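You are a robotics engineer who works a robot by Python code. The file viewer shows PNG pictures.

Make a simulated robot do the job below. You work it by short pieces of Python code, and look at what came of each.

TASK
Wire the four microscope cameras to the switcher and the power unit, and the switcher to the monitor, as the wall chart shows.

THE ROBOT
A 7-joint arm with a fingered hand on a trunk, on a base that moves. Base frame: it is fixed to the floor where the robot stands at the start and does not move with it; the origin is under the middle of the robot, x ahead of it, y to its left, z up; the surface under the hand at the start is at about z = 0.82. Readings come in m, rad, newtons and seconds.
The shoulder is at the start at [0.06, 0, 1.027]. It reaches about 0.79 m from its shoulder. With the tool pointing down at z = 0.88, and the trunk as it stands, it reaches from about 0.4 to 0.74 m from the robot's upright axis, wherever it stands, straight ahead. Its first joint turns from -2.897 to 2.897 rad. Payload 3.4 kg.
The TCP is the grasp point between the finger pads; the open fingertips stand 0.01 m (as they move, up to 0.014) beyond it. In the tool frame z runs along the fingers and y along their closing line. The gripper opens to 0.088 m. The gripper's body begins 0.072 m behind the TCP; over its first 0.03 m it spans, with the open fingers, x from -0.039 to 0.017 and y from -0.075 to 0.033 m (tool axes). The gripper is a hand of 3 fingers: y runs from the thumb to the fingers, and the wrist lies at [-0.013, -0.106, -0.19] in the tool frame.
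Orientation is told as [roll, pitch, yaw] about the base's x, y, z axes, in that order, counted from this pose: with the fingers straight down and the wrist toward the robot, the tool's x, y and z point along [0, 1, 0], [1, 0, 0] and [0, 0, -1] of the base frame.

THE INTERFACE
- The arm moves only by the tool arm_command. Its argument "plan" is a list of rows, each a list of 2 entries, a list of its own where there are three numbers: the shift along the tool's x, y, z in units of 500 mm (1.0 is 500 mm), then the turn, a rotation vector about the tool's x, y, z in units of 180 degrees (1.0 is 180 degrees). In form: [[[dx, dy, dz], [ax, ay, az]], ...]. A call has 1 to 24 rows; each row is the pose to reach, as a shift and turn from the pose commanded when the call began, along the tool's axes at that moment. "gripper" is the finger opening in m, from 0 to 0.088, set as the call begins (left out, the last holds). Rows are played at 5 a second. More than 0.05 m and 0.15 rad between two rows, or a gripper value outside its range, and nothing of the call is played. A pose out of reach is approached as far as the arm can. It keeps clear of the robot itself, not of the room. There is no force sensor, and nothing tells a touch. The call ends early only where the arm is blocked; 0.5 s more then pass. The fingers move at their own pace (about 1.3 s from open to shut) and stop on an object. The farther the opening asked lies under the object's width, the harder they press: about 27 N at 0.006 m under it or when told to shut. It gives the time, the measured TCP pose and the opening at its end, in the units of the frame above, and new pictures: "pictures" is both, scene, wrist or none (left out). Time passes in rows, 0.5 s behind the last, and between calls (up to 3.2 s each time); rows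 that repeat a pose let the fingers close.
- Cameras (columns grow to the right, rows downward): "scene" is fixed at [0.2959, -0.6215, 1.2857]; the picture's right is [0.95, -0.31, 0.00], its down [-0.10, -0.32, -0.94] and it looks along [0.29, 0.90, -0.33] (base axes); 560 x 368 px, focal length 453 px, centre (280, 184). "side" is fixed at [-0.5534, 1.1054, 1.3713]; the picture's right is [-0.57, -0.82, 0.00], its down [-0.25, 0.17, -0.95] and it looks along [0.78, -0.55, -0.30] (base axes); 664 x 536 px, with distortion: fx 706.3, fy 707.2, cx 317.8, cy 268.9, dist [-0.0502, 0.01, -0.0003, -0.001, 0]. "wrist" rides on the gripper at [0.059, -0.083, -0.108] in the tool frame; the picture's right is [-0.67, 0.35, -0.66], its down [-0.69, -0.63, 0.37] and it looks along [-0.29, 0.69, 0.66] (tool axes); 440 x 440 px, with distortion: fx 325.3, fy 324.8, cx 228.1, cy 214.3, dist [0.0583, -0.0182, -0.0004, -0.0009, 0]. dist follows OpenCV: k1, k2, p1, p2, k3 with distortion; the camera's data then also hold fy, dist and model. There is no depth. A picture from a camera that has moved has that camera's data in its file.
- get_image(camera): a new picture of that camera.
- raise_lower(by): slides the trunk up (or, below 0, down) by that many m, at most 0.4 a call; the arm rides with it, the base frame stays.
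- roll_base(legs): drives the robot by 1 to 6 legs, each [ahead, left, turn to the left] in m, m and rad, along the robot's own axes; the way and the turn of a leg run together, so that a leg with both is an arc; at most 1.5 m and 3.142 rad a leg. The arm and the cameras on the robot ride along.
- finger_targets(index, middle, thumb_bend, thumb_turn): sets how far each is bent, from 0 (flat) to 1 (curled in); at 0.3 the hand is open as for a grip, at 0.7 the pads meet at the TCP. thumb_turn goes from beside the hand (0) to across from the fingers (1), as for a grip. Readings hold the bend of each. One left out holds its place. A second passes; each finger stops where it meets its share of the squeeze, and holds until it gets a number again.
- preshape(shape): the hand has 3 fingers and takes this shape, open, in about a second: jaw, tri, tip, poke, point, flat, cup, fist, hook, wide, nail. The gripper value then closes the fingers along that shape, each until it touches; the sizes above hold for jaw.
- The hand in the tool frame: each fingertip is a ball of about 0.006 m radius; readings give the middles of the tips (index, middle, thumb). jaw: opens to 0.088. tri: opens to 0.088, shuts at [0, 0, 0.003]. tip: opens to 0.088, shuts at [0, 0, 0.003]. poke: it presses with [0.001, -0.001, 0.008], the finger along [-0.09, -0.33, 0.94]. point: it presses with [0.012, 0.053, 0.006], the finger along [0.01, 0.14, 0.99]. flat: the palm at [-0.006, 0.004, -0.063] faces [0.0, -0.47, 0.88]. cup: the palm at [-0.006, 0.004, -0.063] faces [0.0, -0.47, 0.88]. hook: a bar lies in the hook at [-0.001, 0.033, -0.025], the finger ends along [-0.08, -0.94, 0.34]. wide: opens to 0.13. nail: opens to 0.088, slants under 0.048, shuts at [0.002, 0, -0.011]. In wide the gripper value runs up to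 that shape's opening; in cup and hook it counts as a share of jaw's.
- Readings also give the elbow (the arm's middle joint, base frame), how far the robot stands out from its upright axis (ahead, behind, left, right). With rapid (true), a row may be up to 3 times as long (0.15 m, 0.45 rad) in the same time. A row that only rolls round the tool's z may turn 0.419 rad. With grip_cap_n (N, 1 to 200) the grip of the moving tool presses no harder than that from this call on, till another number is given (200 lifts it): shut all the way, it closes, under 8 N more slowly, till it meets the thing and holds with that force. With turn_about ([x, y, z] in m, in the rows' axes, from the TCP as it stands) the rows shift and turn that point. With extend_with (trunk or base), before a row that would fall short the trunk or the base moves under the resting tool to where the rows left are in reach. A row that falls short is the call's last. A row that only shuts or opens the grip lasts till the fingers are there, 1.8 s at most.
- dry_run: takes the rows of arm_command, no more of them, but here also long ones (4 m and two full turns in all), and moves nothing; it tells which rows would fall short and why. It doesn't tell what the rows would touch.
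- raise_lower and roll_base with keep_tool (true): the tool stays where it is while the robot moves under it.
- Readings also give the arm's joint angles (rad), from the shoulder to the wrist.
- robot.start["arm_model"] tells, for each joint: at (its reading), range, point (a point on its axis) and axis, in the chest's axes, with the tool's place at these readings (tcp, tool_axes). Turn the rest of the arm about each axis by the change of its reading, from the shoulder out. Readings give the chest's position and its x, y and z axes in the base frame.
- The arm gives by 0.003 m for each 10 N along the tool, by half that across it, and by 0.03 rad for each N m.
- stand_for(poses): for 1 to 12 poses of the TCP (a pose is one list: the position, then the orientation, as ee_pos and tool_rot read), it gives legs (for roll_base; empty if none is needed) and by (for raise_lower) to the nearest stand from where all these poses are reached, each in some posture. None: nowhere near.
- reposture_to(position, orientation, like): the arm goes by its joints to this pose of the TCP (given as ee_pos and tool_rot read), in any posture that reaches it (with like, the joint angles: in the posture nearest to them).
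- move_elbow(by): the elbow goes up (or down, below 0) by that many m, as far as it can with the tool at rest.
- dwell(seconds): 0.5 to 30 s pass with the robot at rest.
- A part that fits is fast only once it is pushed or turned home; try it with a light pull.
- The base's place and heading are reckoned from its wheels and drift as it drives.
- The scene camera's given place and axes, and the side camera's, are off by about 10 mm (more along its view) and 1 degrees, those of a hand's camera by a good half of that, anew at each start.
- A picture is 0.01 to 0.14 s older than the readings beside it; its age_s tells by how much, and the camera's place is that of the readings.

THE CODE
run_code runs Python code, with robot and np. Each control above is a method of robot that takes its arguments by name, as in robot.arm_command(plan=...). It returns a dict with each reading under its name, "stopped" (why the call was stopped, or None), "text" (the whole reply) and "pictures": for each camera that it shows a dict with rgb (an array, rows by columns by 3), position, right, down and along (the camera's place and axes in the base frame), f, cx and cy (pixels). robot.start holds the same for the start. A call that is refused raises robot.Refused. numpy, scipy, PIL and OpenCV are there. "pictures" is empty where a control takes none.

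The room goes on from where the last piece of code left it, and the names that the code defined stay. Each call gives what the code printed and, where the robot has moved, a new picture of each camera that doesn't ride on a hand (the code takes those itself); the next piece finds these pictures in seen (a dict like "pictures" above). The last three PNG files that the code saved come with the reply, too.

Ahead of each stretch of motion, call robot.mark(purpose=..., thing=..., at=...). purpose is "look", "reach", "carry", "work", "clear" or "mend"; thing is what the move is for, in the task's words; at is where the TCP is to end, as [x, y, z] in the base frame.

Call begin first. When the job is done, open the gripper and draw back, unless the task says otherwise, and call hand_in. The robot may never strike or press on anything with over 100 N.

Request:
begin()

```text
The code runs in /workdir/runs/start0.
time_s: 0.0
ee_pos: [0.4097, 0.0869, 1.1829]
tool_rot: [-0.001, 0.001, 0.0]
width: 0.0875
shape: jaw
bend: [0.3, 0.3, 0.3, 0.97]
fingertips: [[0.0045, 0.0485, 0.002], [-0.0093, 0.0506, 0.0031], [0.001, -0.0504, 0.0015]]
joint angles: [-0.307, -0.302, -0.012, 1.702, -0.199, 1.126, 0.323]
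elbow: [0.0158, -0.0128, 1.2865]
trunk travel left (down, up): [-0.5, 0.09]
robot x, y, heading: [-0.0014, 0.0015, 0.004]
stands out: [0.474, 0.245, 0.251, 0.236]
chest position: [-0.0008, 0.0012, 1.027]
chest axes: [[1.0, 0.0, 0.0006], [0.0, 1.0, -0.0006], [-0.0006, 0.0006, 1.0]]
at 0 s; pictures: scene, side
```

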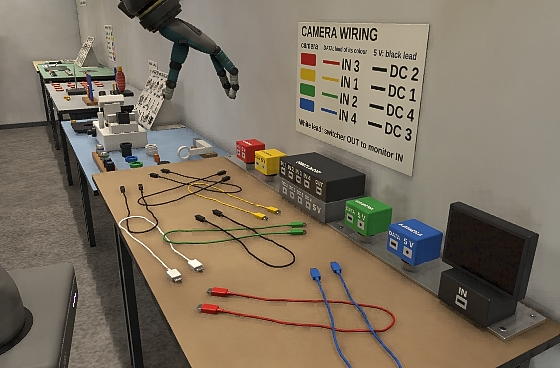

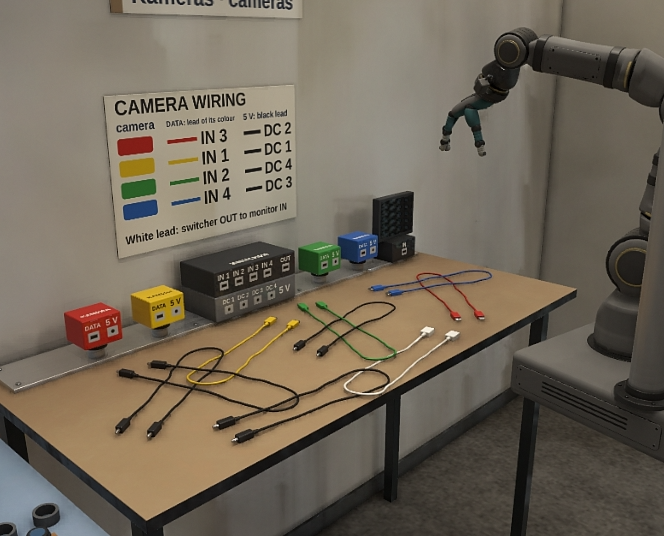

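```python
from PIL import Image
import cv2, json
for k,v in robot.start.items():
    if k=='pictures':
        for c,p in v.items():
            print(c,{a:(b if a!='rgb' else b.shape) for a,b in p.items()})
    else: print(k,v)
def up(rgb,name,box=None,s=3):
    im=Image.fromarray(rgb)
    if box: im=im.crop(box)
    im=im.resize((int(im.width*s),int(im.height*s)),Image.BICUBIC); im.save(name)
P=robot.start['pictures']
up(P['scene']['rgb'],'a.png',s=3)
up(P['side']['rgb'],'b.png',(0,180,600,480),s=3)
w=robot.get_image(camera='wrist')
print(w['text'])
print({a:(b if a!='rgb' else b.shape) for a,b in w['pictures']['wrist'].items()})
up(w['pictures']['wrist']['rgb'],'c.png',s=2.5)
```

```text
stopped None
text time_s: 0.0
ee_pos: [0.4097, 0.0869, 1.1829]
tool_rot: [-0.001, 0.001, 0.0]
width: 0.0875
shape: jaw
bend: [0.3, 0.3, 0.3, 0.97]
fingertips: [[0.0045, 0.0485, 0.002], [-0.0093, 0.0506, 0.0031], [0.001, -0.0504, 0.0015]]
joint angles: [-0.307, -0.302, -0.012, 1.702, -0.199, 1.126, 0.323]
elbow: [0.0158, -0.0128, 1.2865]
trunk travel left (down, up): [-0.5, 0.09]
robot x, y, heading: [-0.0014, 0.0015, 0.004]
stands out: [0.474, 0.245, 0.251, 0.236]
chest position: [-0.0008, 0.0012, 1.027]
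chest axes: [[1.0, 0.0, 0.0006], [0.0, 1.0, -0.0006], [-0.0006, 0.0006, 1.0]]
time_s 0.0
ee_pos [0.4097, 0.0869, 1.1829]
tool_rot [-0.001, 0.001, 0.0]
width 0.0875
shape jaw
bend [0.3, 0.3, 0.3, 0.97]
fingertips [[0.0045, 0.0485, 0.002], [-0.0093, 0.0506, 0.0031], [0.001, -0.0504, 0.0015]]
joint angles [-0.307, -0.302, -0.012, 1.702, -0.199, 1.126, 0.323]
elbow [0.0158, -0.0128, 1.2865]
trunk travel left (down, up) [-0.5, 0.09]
robot x, y, heading [-0.0014, 0.0015, 0.004]
stands out [0.474, 0.245, 0.251, 0.236]
chest position [-0.0008, 0.0012, 1.027]
chest axes [[1.0, 0.0, 0.0006], [0.0, 1.0, -0.0006], [-0.0006, 0.0006, 1.0]]
scene {'position': array([ 0.2959, -0.6215,  1.2857]), 'right': array([ 0.95  , -0.3122,  0.    ]), 'down': array([-0.1045, -0.3179, -0.9424]), 'along': array([ 0.2942,  0.8953, -0.3346]), 'f': 452.6, 'cx': 280.0, 'cy': 184.0, 'age_s': 0.028, 'rgb': (368, 560, 3)}
wrist {'position': array([0.3279, 0.144 , 1.2908]), 'right': array([ 0.3475, -0.6692,  0.6569]), 'down': array([-0.6296, -0.6856, -0.3655]), 'along': array([ 0.6949, -0.2865, -0.6595]), 'f': 325.3, 'cx': 228.1, 'cy': 214.3, 'fy': 324.8, 'dist': array([ 0.0583, -0.0182, -0.0004, -0.0009,  0.    ]), 'model': 'radial', 'age_s': 0.054, 'rgb': (440, 440, 3)}
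side {'position': array([-0.5534,  1.1054,  1.3713]), 'right': array([-0.5724, -0.82  ,  0.    ]), 'down': array([-0.2454,  0.1713, -0.9542]), 'along': array([ 0.7824, -0.5461, -0.2993]), 'f': 706.3, 'cx': 317.8, 'cy': 268.9, 'fy': 707.2, 'dist': array([-0.0502,  0.01  , -0.0003, -0.001 ,  0.    ]), 'model': 'radial', 'age_s': 0.042, 'rgb': (536, 664, 3)}
arm_model {'at': [-0.30718, -0.30177, -0.01222, 1.701, -0.19879, 1.12521, 0.32306], 'range': [[-2.86234, 2.86234], [-1.46608, 2.05949], [-2.56563, 2.56563], [0.03491, 2.56563], [-2.86234, 2.86234], [-2.00713, 2.00713], [-3.00197, 3.00197]], 'point': [[0.0606, -0.0005, -0.1532], [0.0607, -0.0006, 0.0003], [0.0386, -0.0077, 0.0749], [0.0184, -0.0147, 0.2591], [0.1065, 0.0119, 0.3098], [0.3057, 0.0724, 0.3458], [0.3478, 0.0724, 0.2899]], 'axis': [[-0.0006, 0.0006, -1.0], [-0.3024, 0.9532, 0.0008], [-0.2827, -0.0905, 0.9549], [-0.2912, 0.9566, 0.0044], [0.9429, 0.2863, 0.1704], [-0.2536, 0.9484, -0.1902], [0.6014, 0.0005, -0.799]], 'slides': [False, False, False, False, False, False, False], 'tcp': [0.4115, 0.0852, 0.1559], 'tool_axes': [[0.0, 1.0, 0.0007], [1.0, 0.0, -0.0006], [-0.0006, 0.0007, -1.0]]}
taken
{'position': array([0.3279, 0.144 , 1.2908]), 'right': array([ 0.3475, -0.6692,  0.6569]), 'down': array([-0.6296, -0.6856, -0.3655]), 'along': array([ 0.6949, -0.2865, -0.6595]), 'f': 325.3, 'cx': 228.1, 'cy': 214.3, 'fy': 324.8, 'dist': array([ 0.0583, -0.0182, -0.0004, -0.0009,  0.    ]), 'model': 'radial', 'age_s': 0.054, 'rgb': (440, 440, 3)}
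at 0 s; pictures: a.png, b.png, c.png
```

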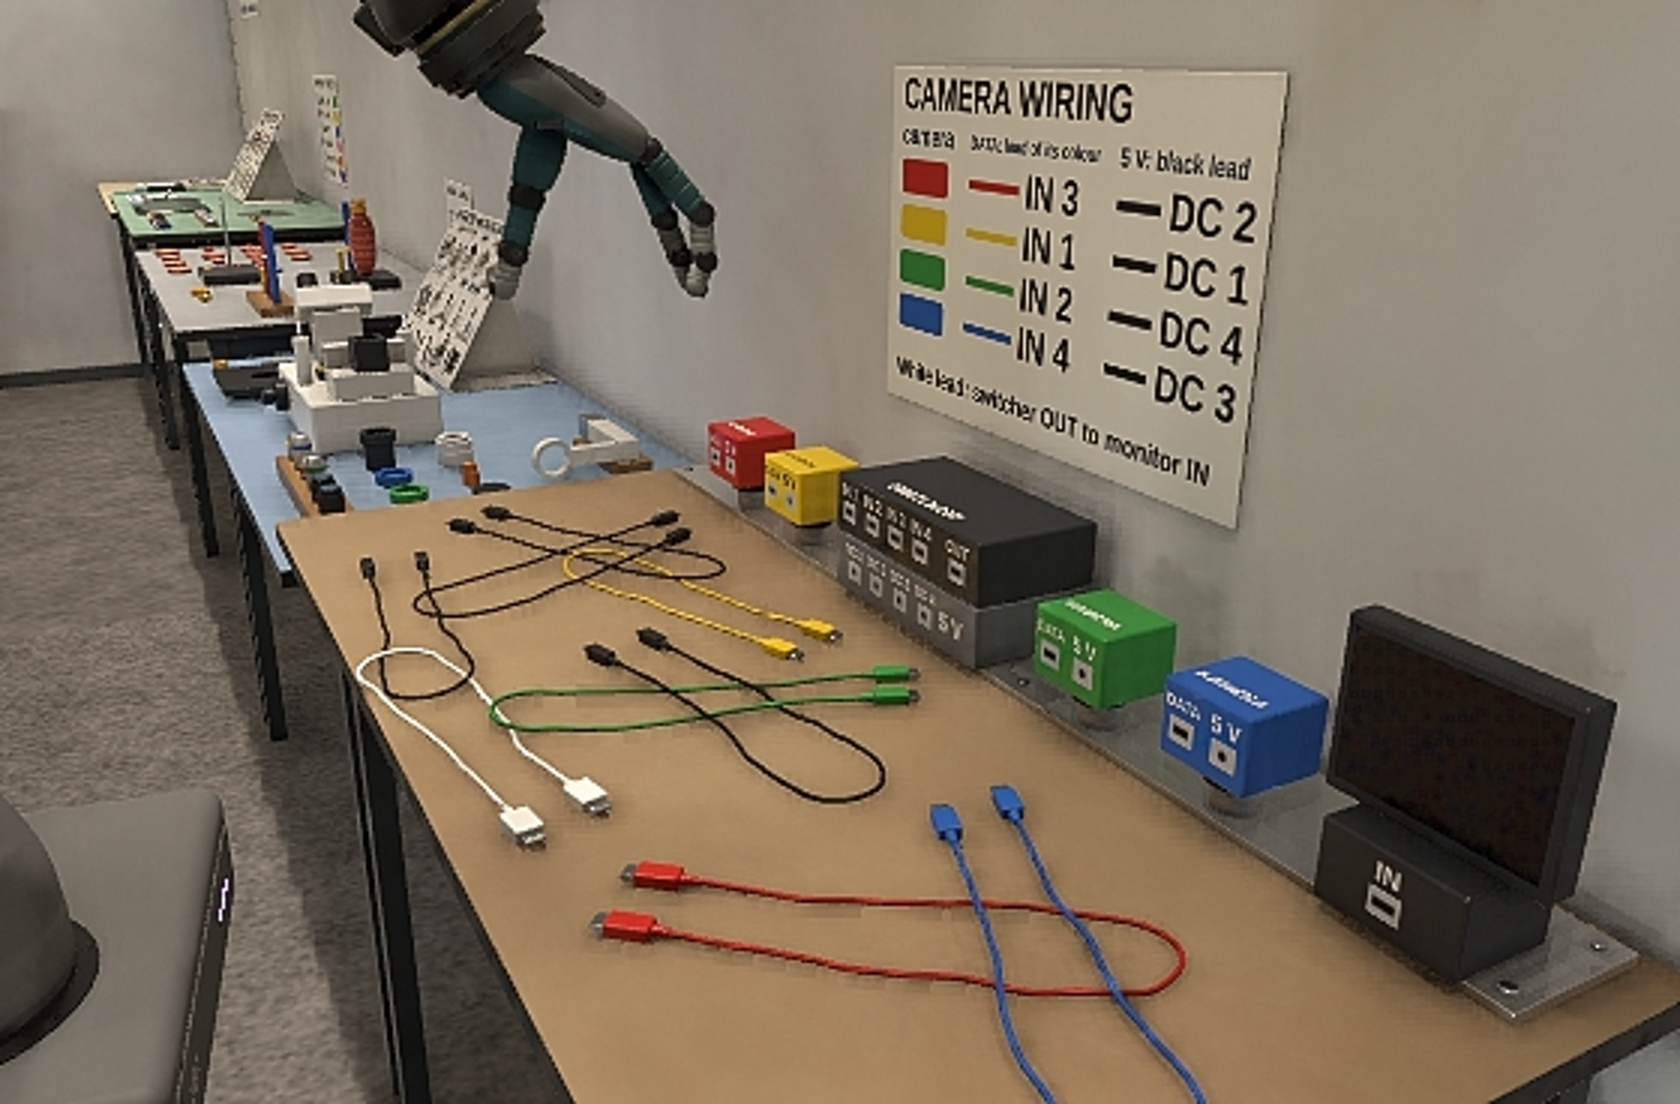

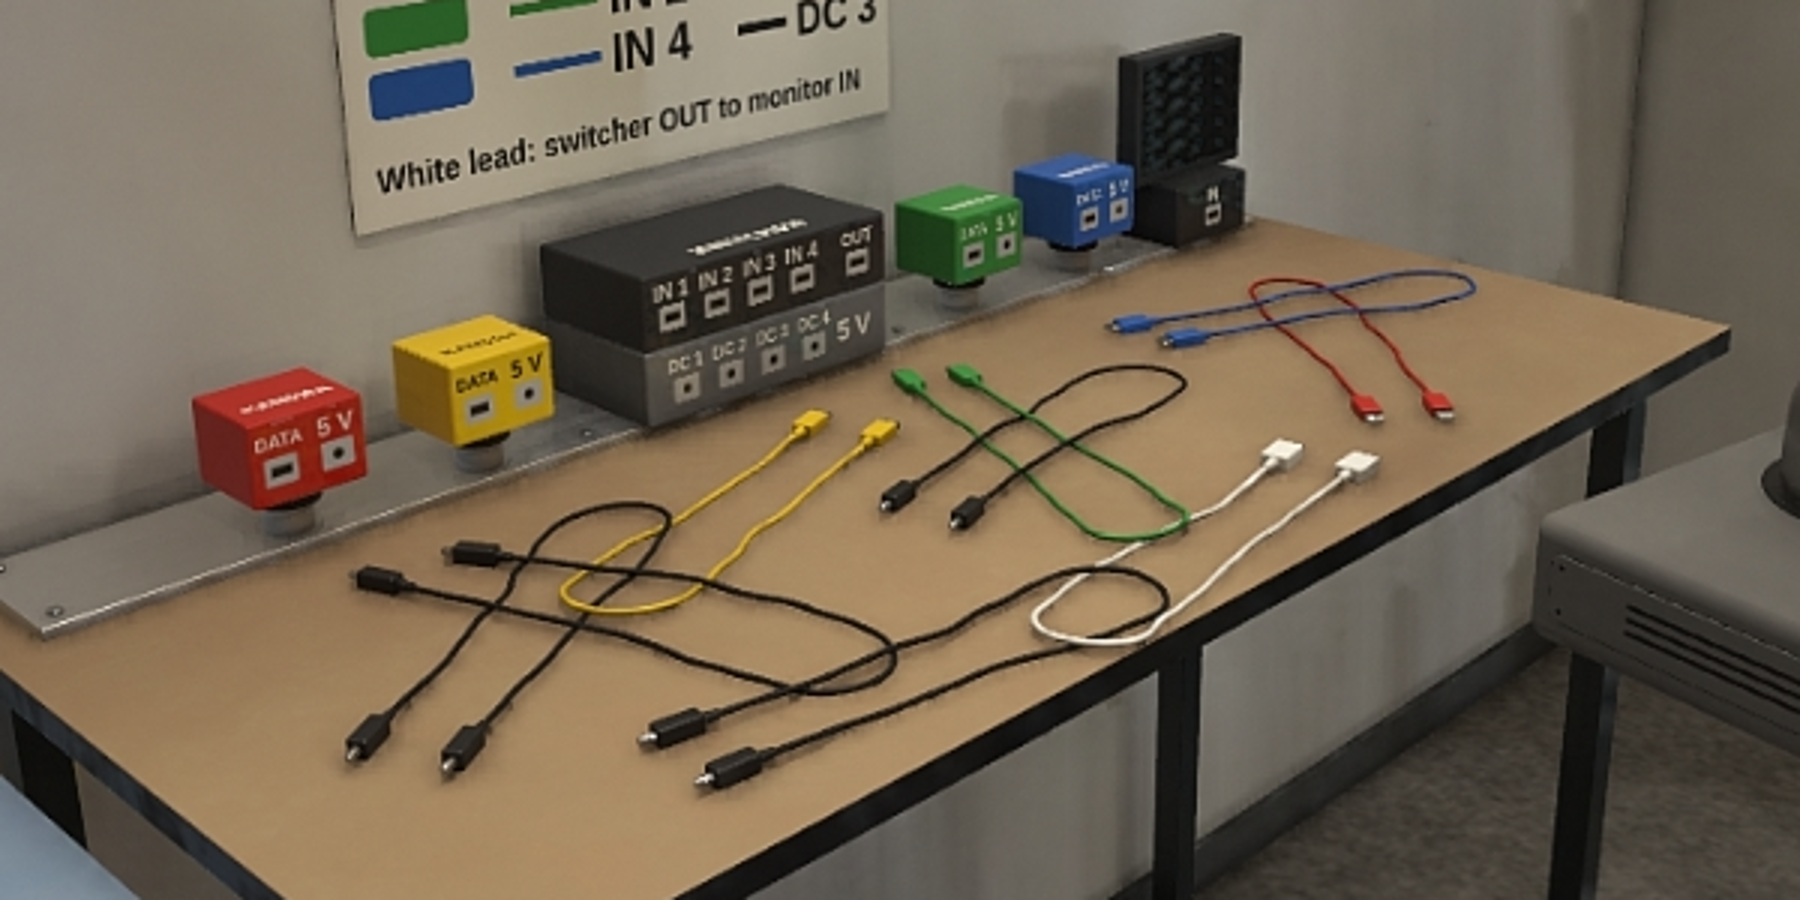

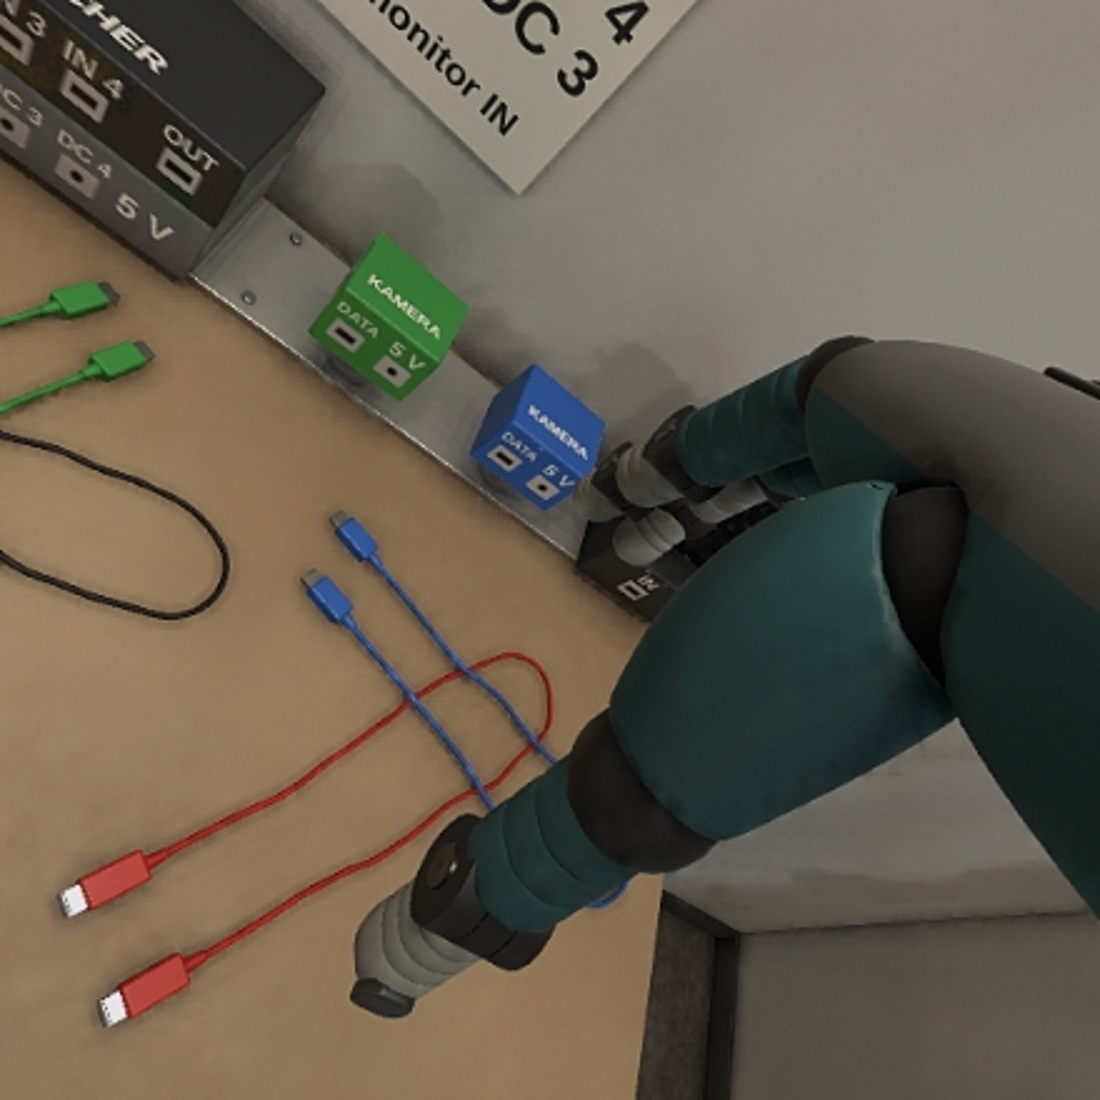

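```python
import pickle, time
from scipy.spatial.transform import Rotation as Rot
from scipy.optimize import least_squares
from PIL import ImageDraw
np.set_printoptions(precision=4,suppress=True,linewidth=160)
def camK(c):
    return np.array([[c['f'],0,c['cx']],[0,c.get('fy',c['f']),c['cy']],[0,0,1.]]), np.array(c.get('dist',np.zeros(5)),float)
def camR(c):
    M=np.array([c['right'],c['down'],c['along']]); u,s,vt=np.linalg.svd(M); return u@vt
def proj(c,X):
    X=np.atleast_2d(X).astype(float); K,d=camK(c)
    Y=(X-c['position'])@camR(c).T
    x=Y[:,0]/Y[:,2]; y=Y[:,1]/Y[:,2]; r2=x*x+y*y
    k=1+d[0]*r2+d[1]*r2*r2+d[4]*r2**3
    xd=x*k+2*d[2]*x*y+d[3]*(r2+2*x*x); yd=y*k+d[2]*(r2+2*y*y)+2*d[3]*x*y
    return np.c_[K[0,0]*xd+K[0,2],K[1,1]*yd+K[1,2]]
def ray(c,uv):
    K,d=camK(c); p=cv2.undistortPoints(np.array(uv,float).reshape(-1,1,2),K,d).reshape(-1,2)
    r=np.c_[p,np.ones(len(p))]@camR(c); return r/np.linalg.norm(r,axis=1)[:,None]
def onz(c,uv,z):
    r=ray(c,uv); t=(z-c['position'][2])/r[:,2]; return c['position']+r*t[:,None]
def onx(c,uv,x):
    r=ray(c,uv); t=(x-c['position'][0])/r[:,0]; return c['position']+r*t[:,None]
def tri(obs):
    A=np.zeros((3,3));b=np.zeros(3)
    for c,uv in obs:
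        r=ray(c,uv)[0]; M=np.eye(3)-np.outer(r,r); A+=M; b+=M@c['position']
    X=np.linalg.solve(A,b); return X,[ (proj(c,X)[0]-np.array(uv)).round(1) for c,uv in obs]
def zoom(c,name,box,s=8,pts=None,grid=10,gain=1.0,gam=1.0):
    rgb=c['rgb'] if isinstance(c,dict) else c
    rgb=(255*np.clip(gain*(rgb/255.)**gam,0,1)).astype(np.uint8)
    im=Image.fromarray(rgb).crop(box); im=im.resize((int(im.width*s),int(im.height*s)),Image.BICUBIC)
    d=ImageDraw.Draw(im)
    if grid:
        for u in range((box[0]//grid+1)*grid,box[2],grid):
            x=(u-box[0]+.5)*s; d.line([x,0,x,8],fill=(0,255,255)); d.text((x+2,8),str(u),fill=(0,255,255))
        for v in range((box[1]//grid+1)*grid,box[3],grid):
            y=(v-box[1]+.5)*s; d.line([0,y,8,y],fill=(0,255,255)); d.text((10,y-5),str(v),fill=(0,255,255))
    if pts is not None:
        for p in pts:
            x=(p[0]-box[0]+.5)*s;y=(p[1]-box[1]+.5)*s
            d.line([x-4,y,x+4,y],fill=(255,0,255)); d.line([x,y-4,x,y+4],fill=(255,0,255))
    if name: im.save(name)
    return im
S0=P['scene'];D0=P['side'];W0=w['pictures']['wrist']
# average several
def avg(cam,n=6):
    L=[robot.get_image(camera=cam)['pictures'][cam] for i in range(n)]
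    print(np.abs(L[0]['rgb'].astype(float)-L[1]['rgb']).mean())
    c=dict(L[0]); c['rgb']=np.mean([l['rgb'] for l in L],0).round().astype(np.uint8); return c
S0=avg('scene');D0=avg('side');W0=avg('wrist')
zoom(S0,'a.png',(225,130,425,270),8)
zoom(D0,'b.png',(55,225,305,365),7)
zoom(D0,'c.png',(280,185,500,330),8)
```

```text
0.8242575698757764
0.7980204399688305
5.4884159779614325
at 0 s; pictures: a.png, b.png, c.png
```

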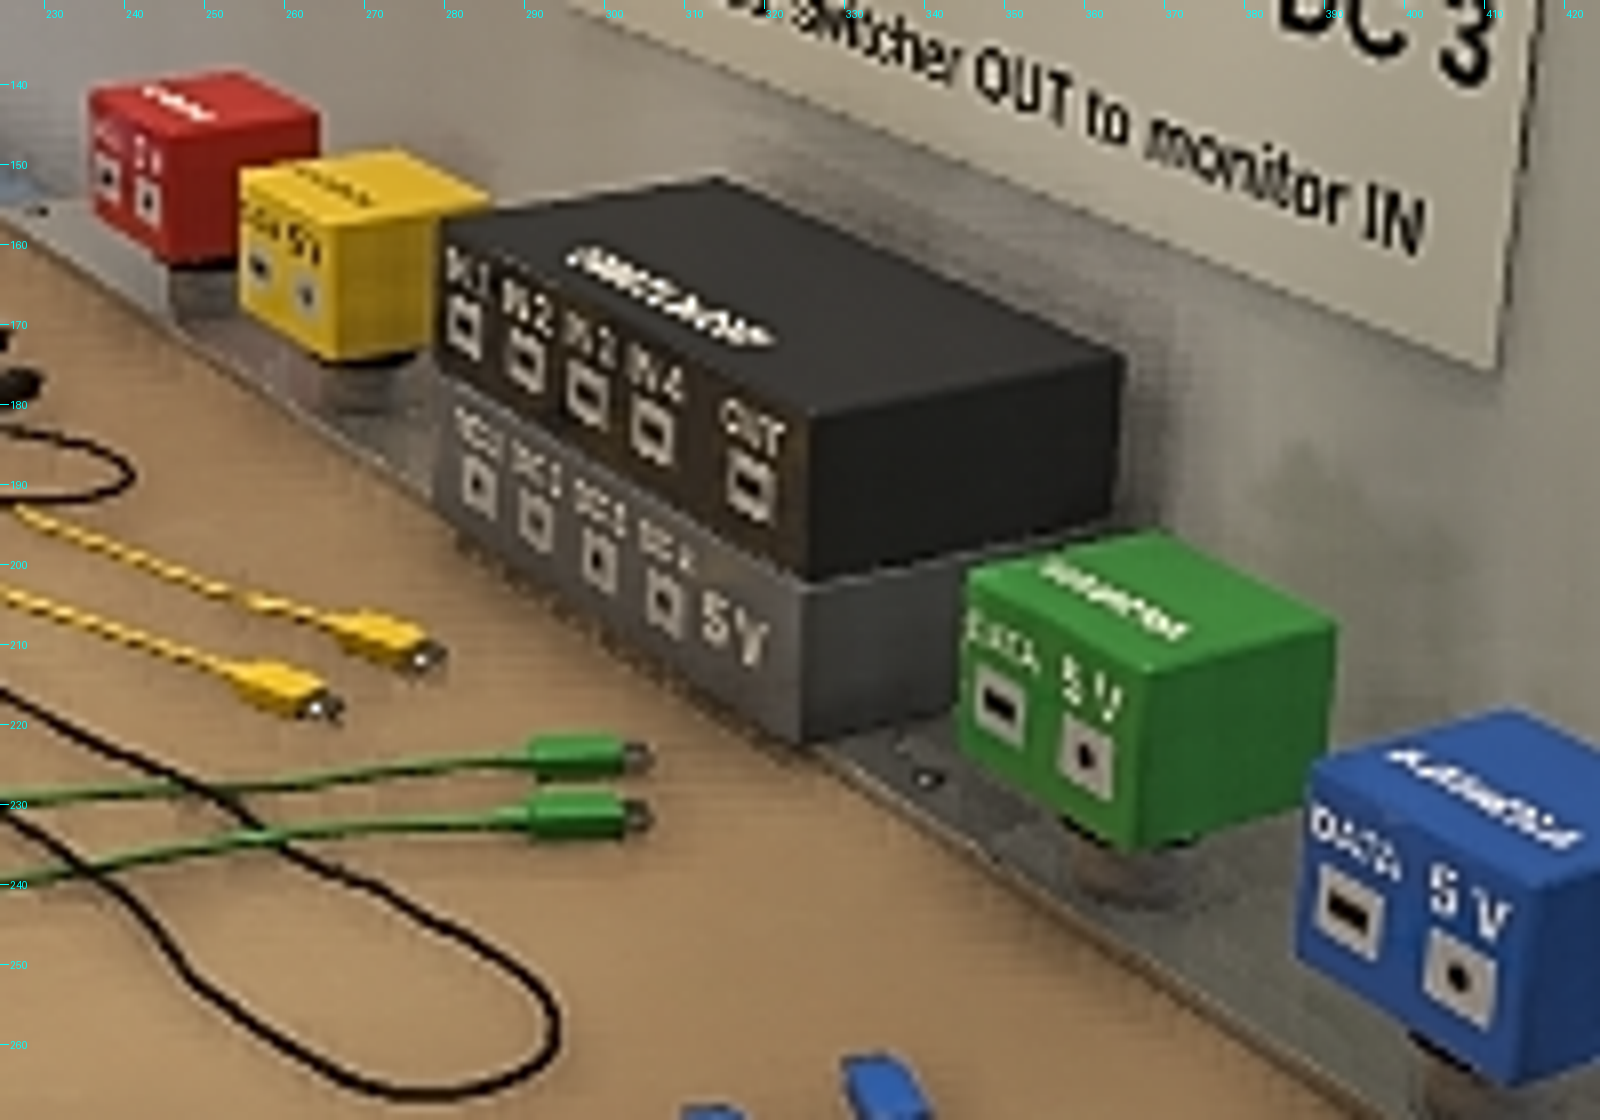

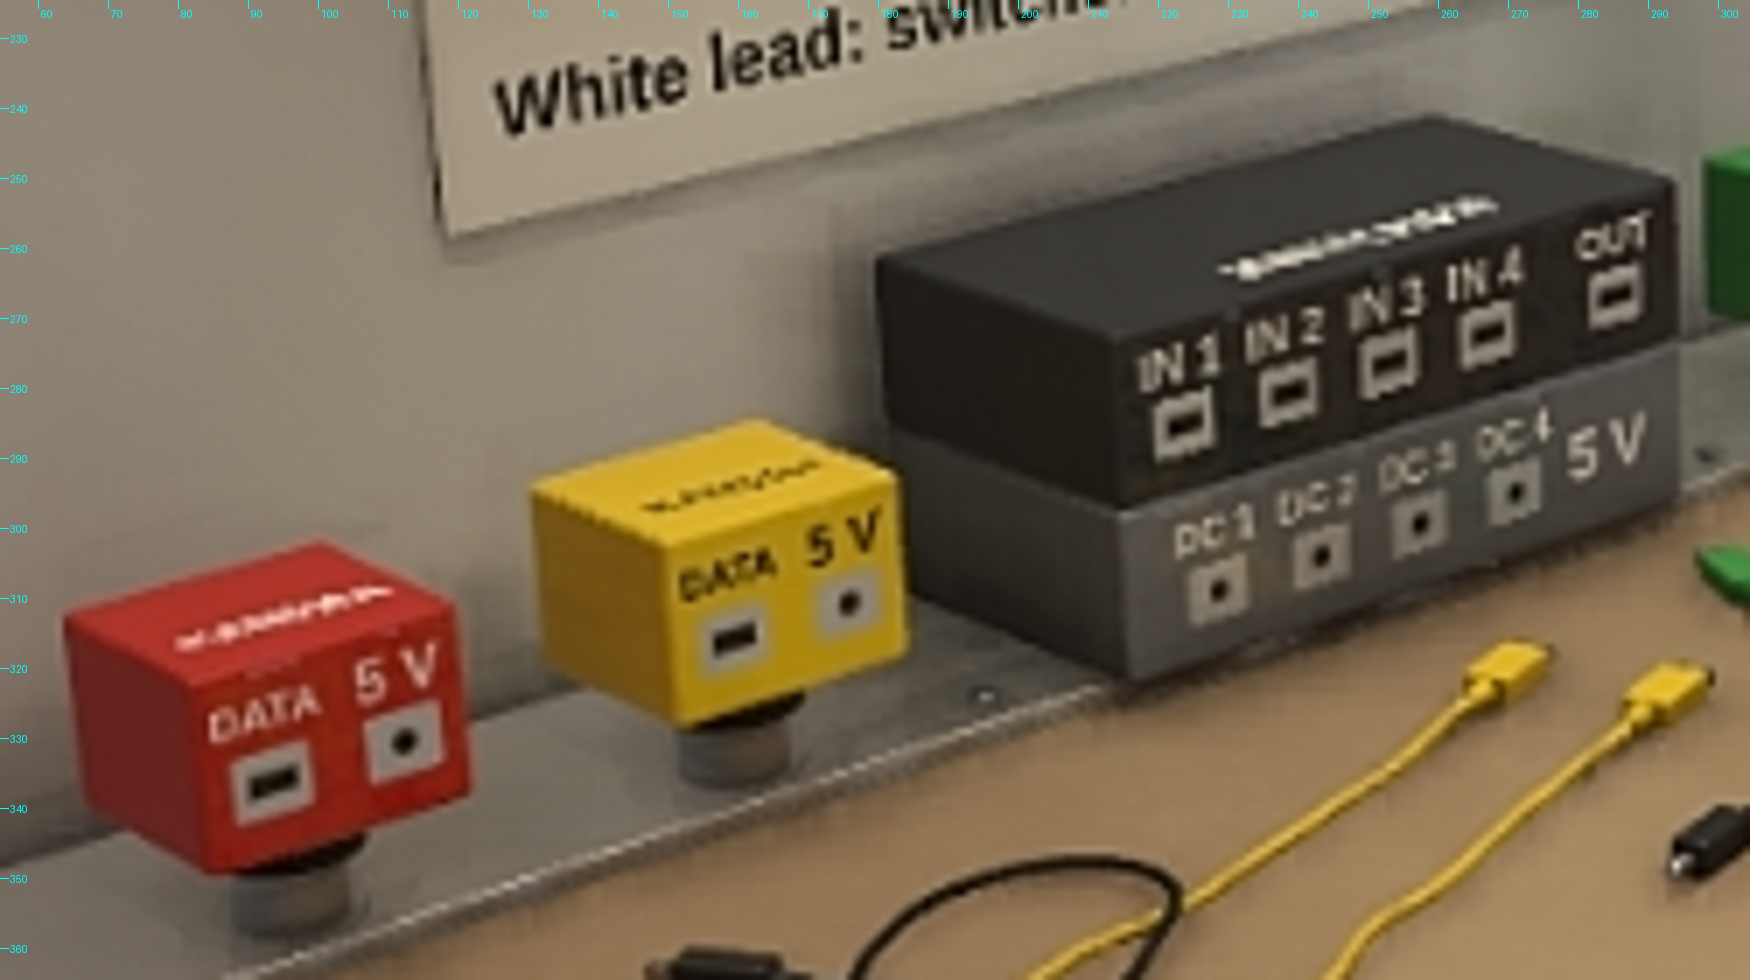

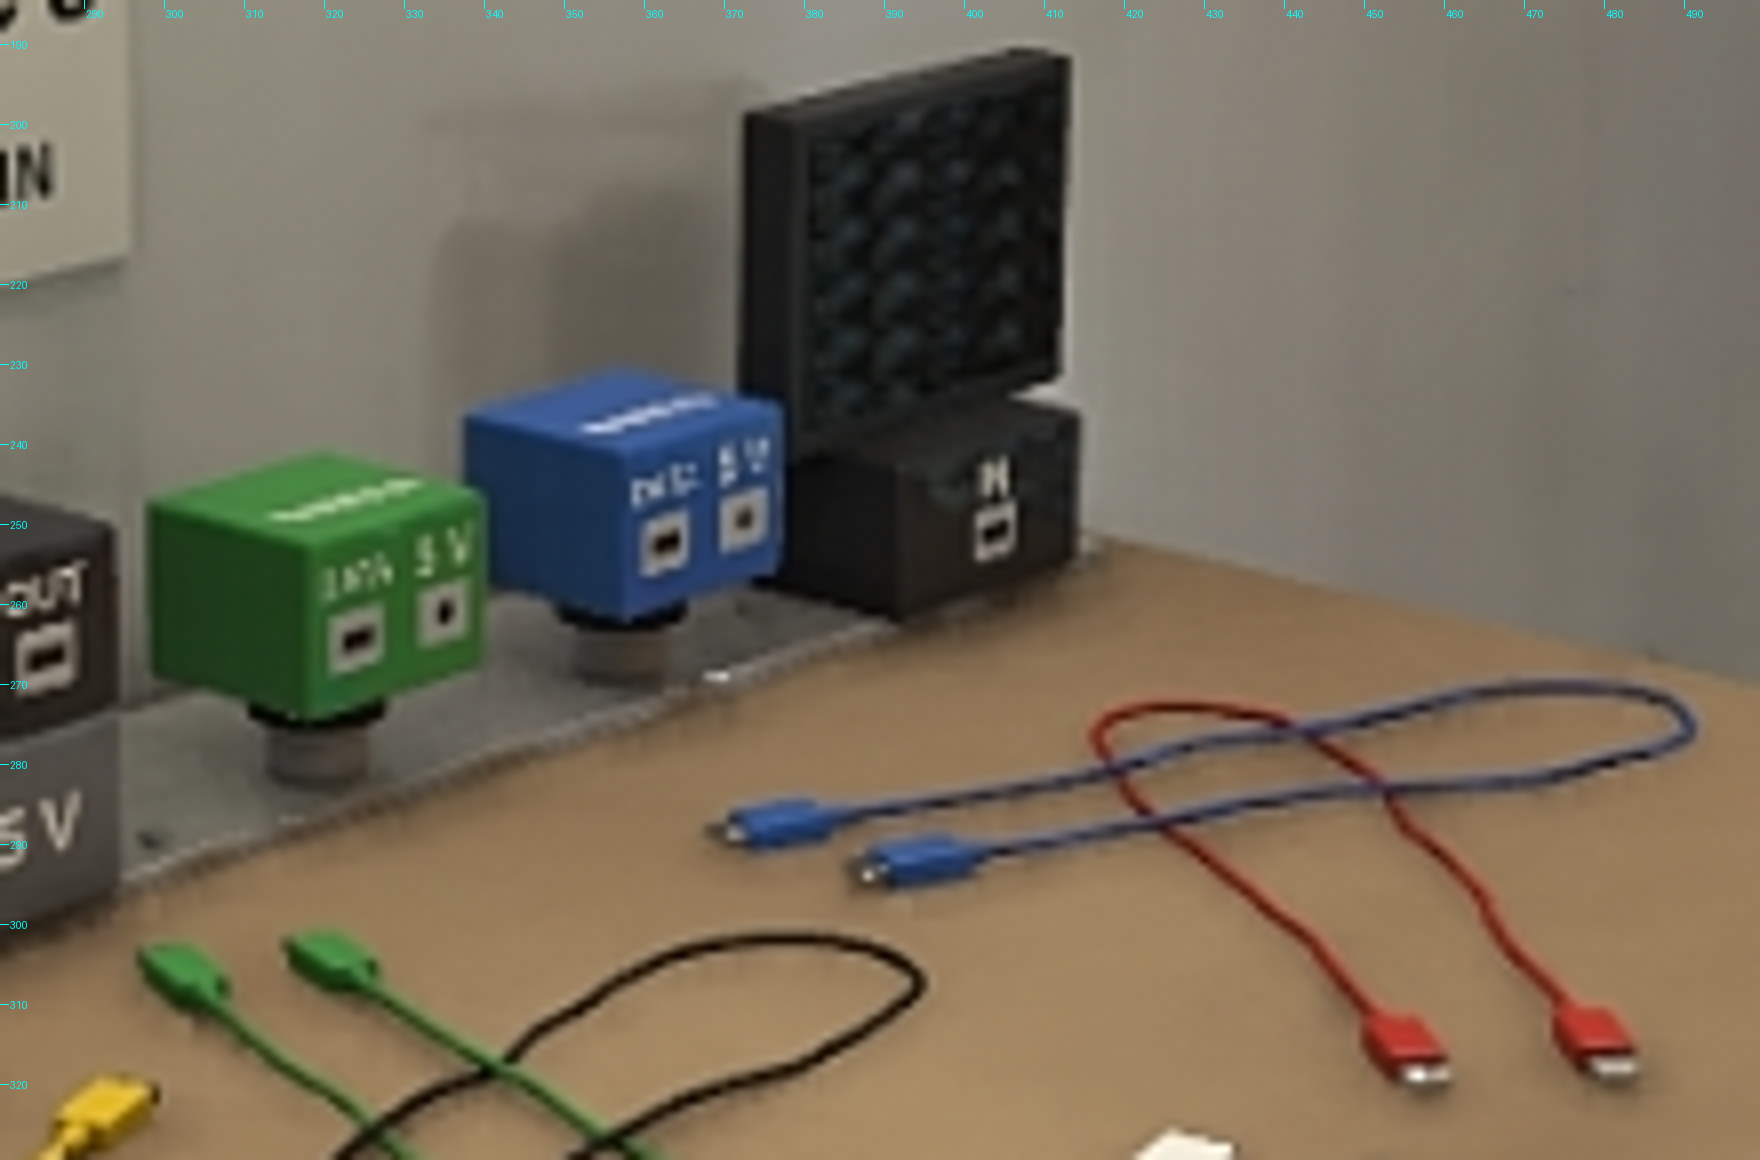

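```python
zoom(W0,'a.png',(0,0,280,260),6)
zoom(S0,'b.png',(100,155,340,330),7)
zoom(S0,'c.png',(290,190,560,368),6)
```

```text
at 0 s; pictures: a.png, b.png, c.png
```

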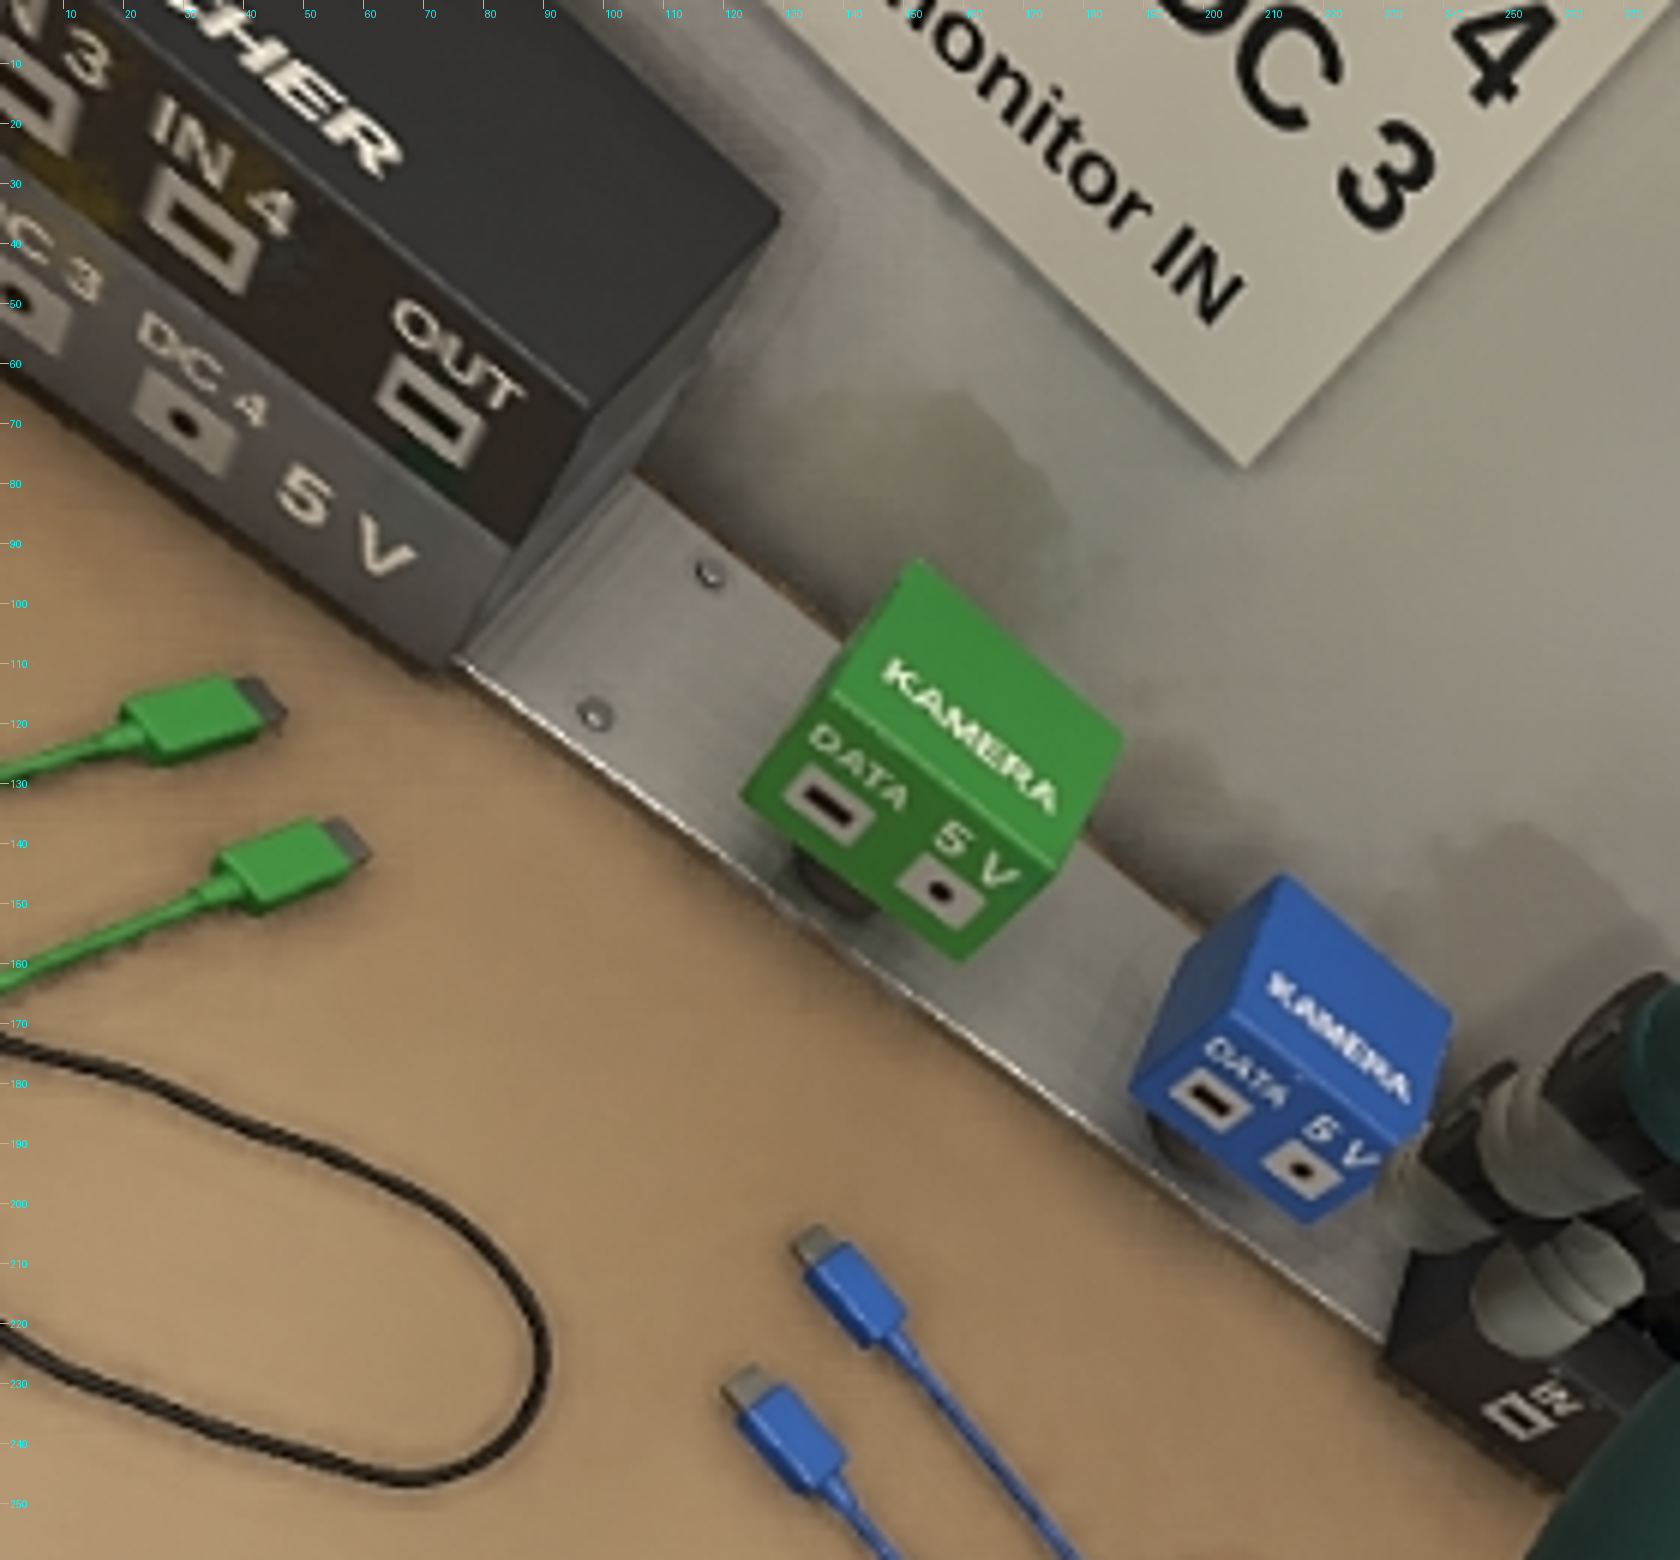

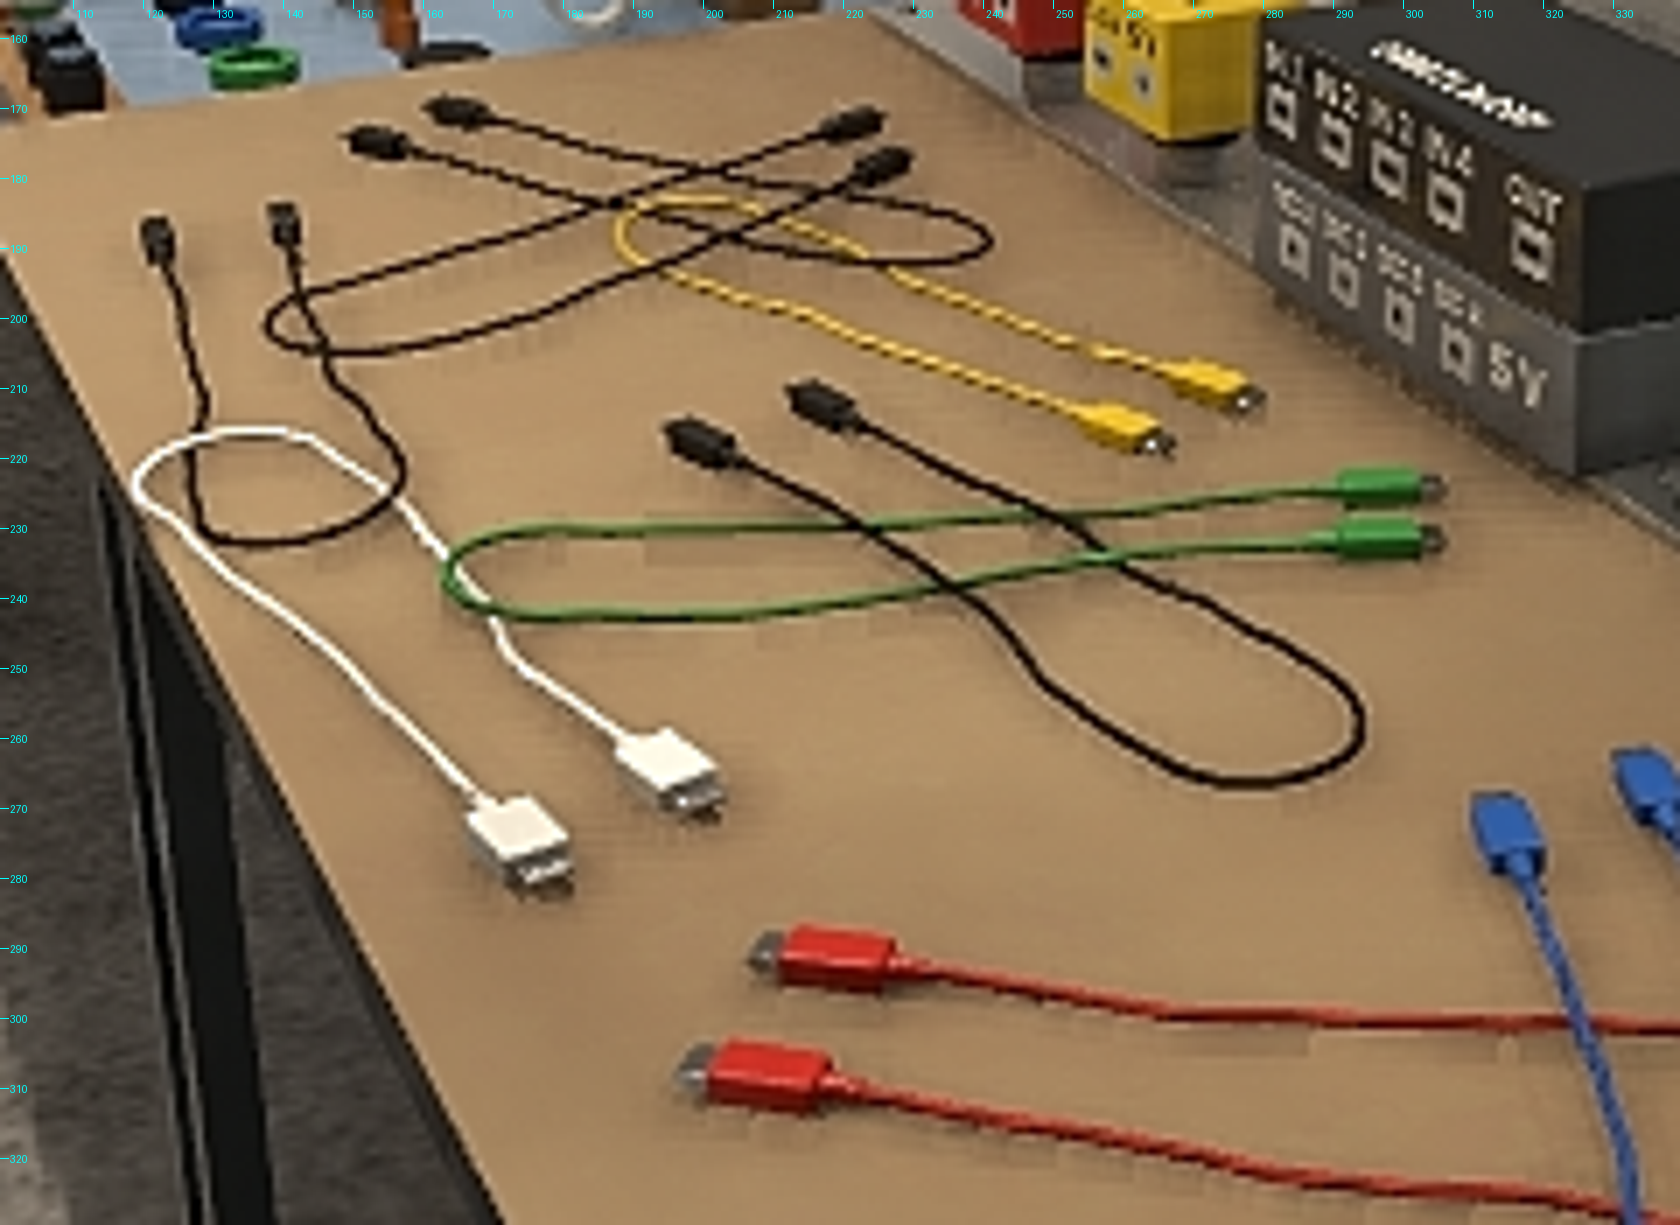

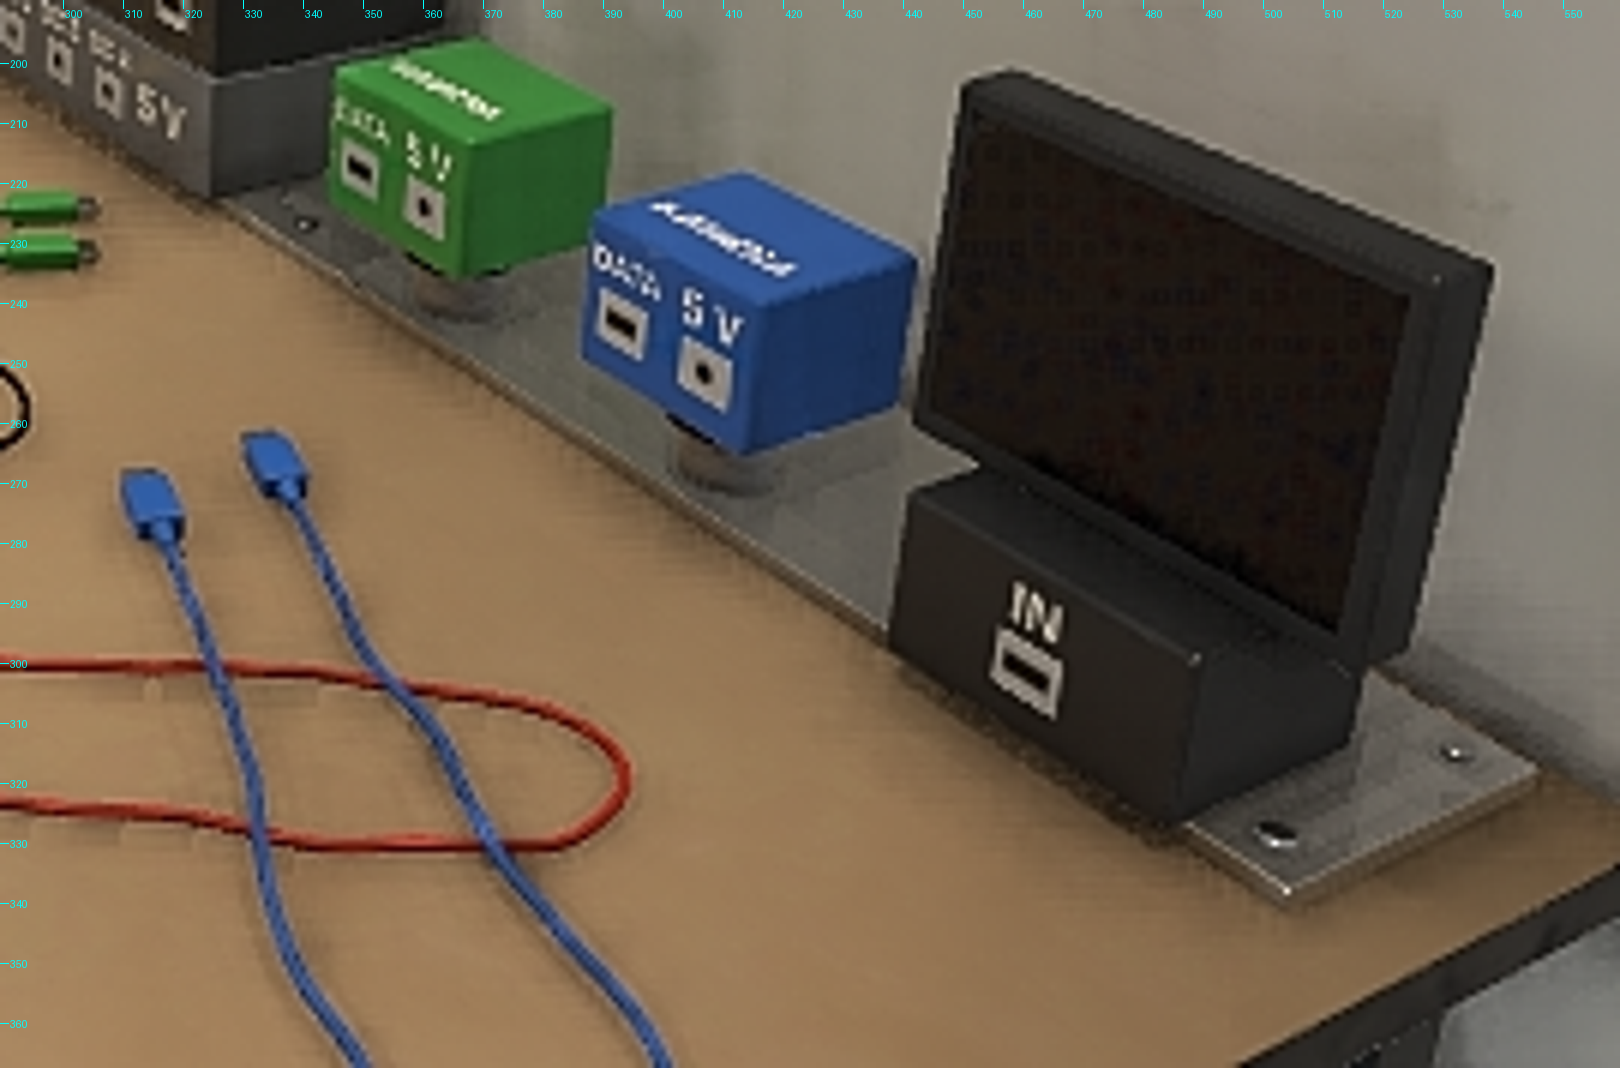

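```python
zoom(D0,'a.png',(100,310,320,460),8)
zoom(D0,'b.png',(270,290,490,420),8)
a=zoom(D0,None,(420,60,540,170),7); b=zoom(S0,None,(140,0,260,110),7)
im=Image.new('RGB',(a.width+b.width,a.height)); im.paste(a,(0,0)); im.paste(b,(a.width,0)); im.save('c.png')
```

```text
at 0 s; pictures: a.png, b.png, c.png
```

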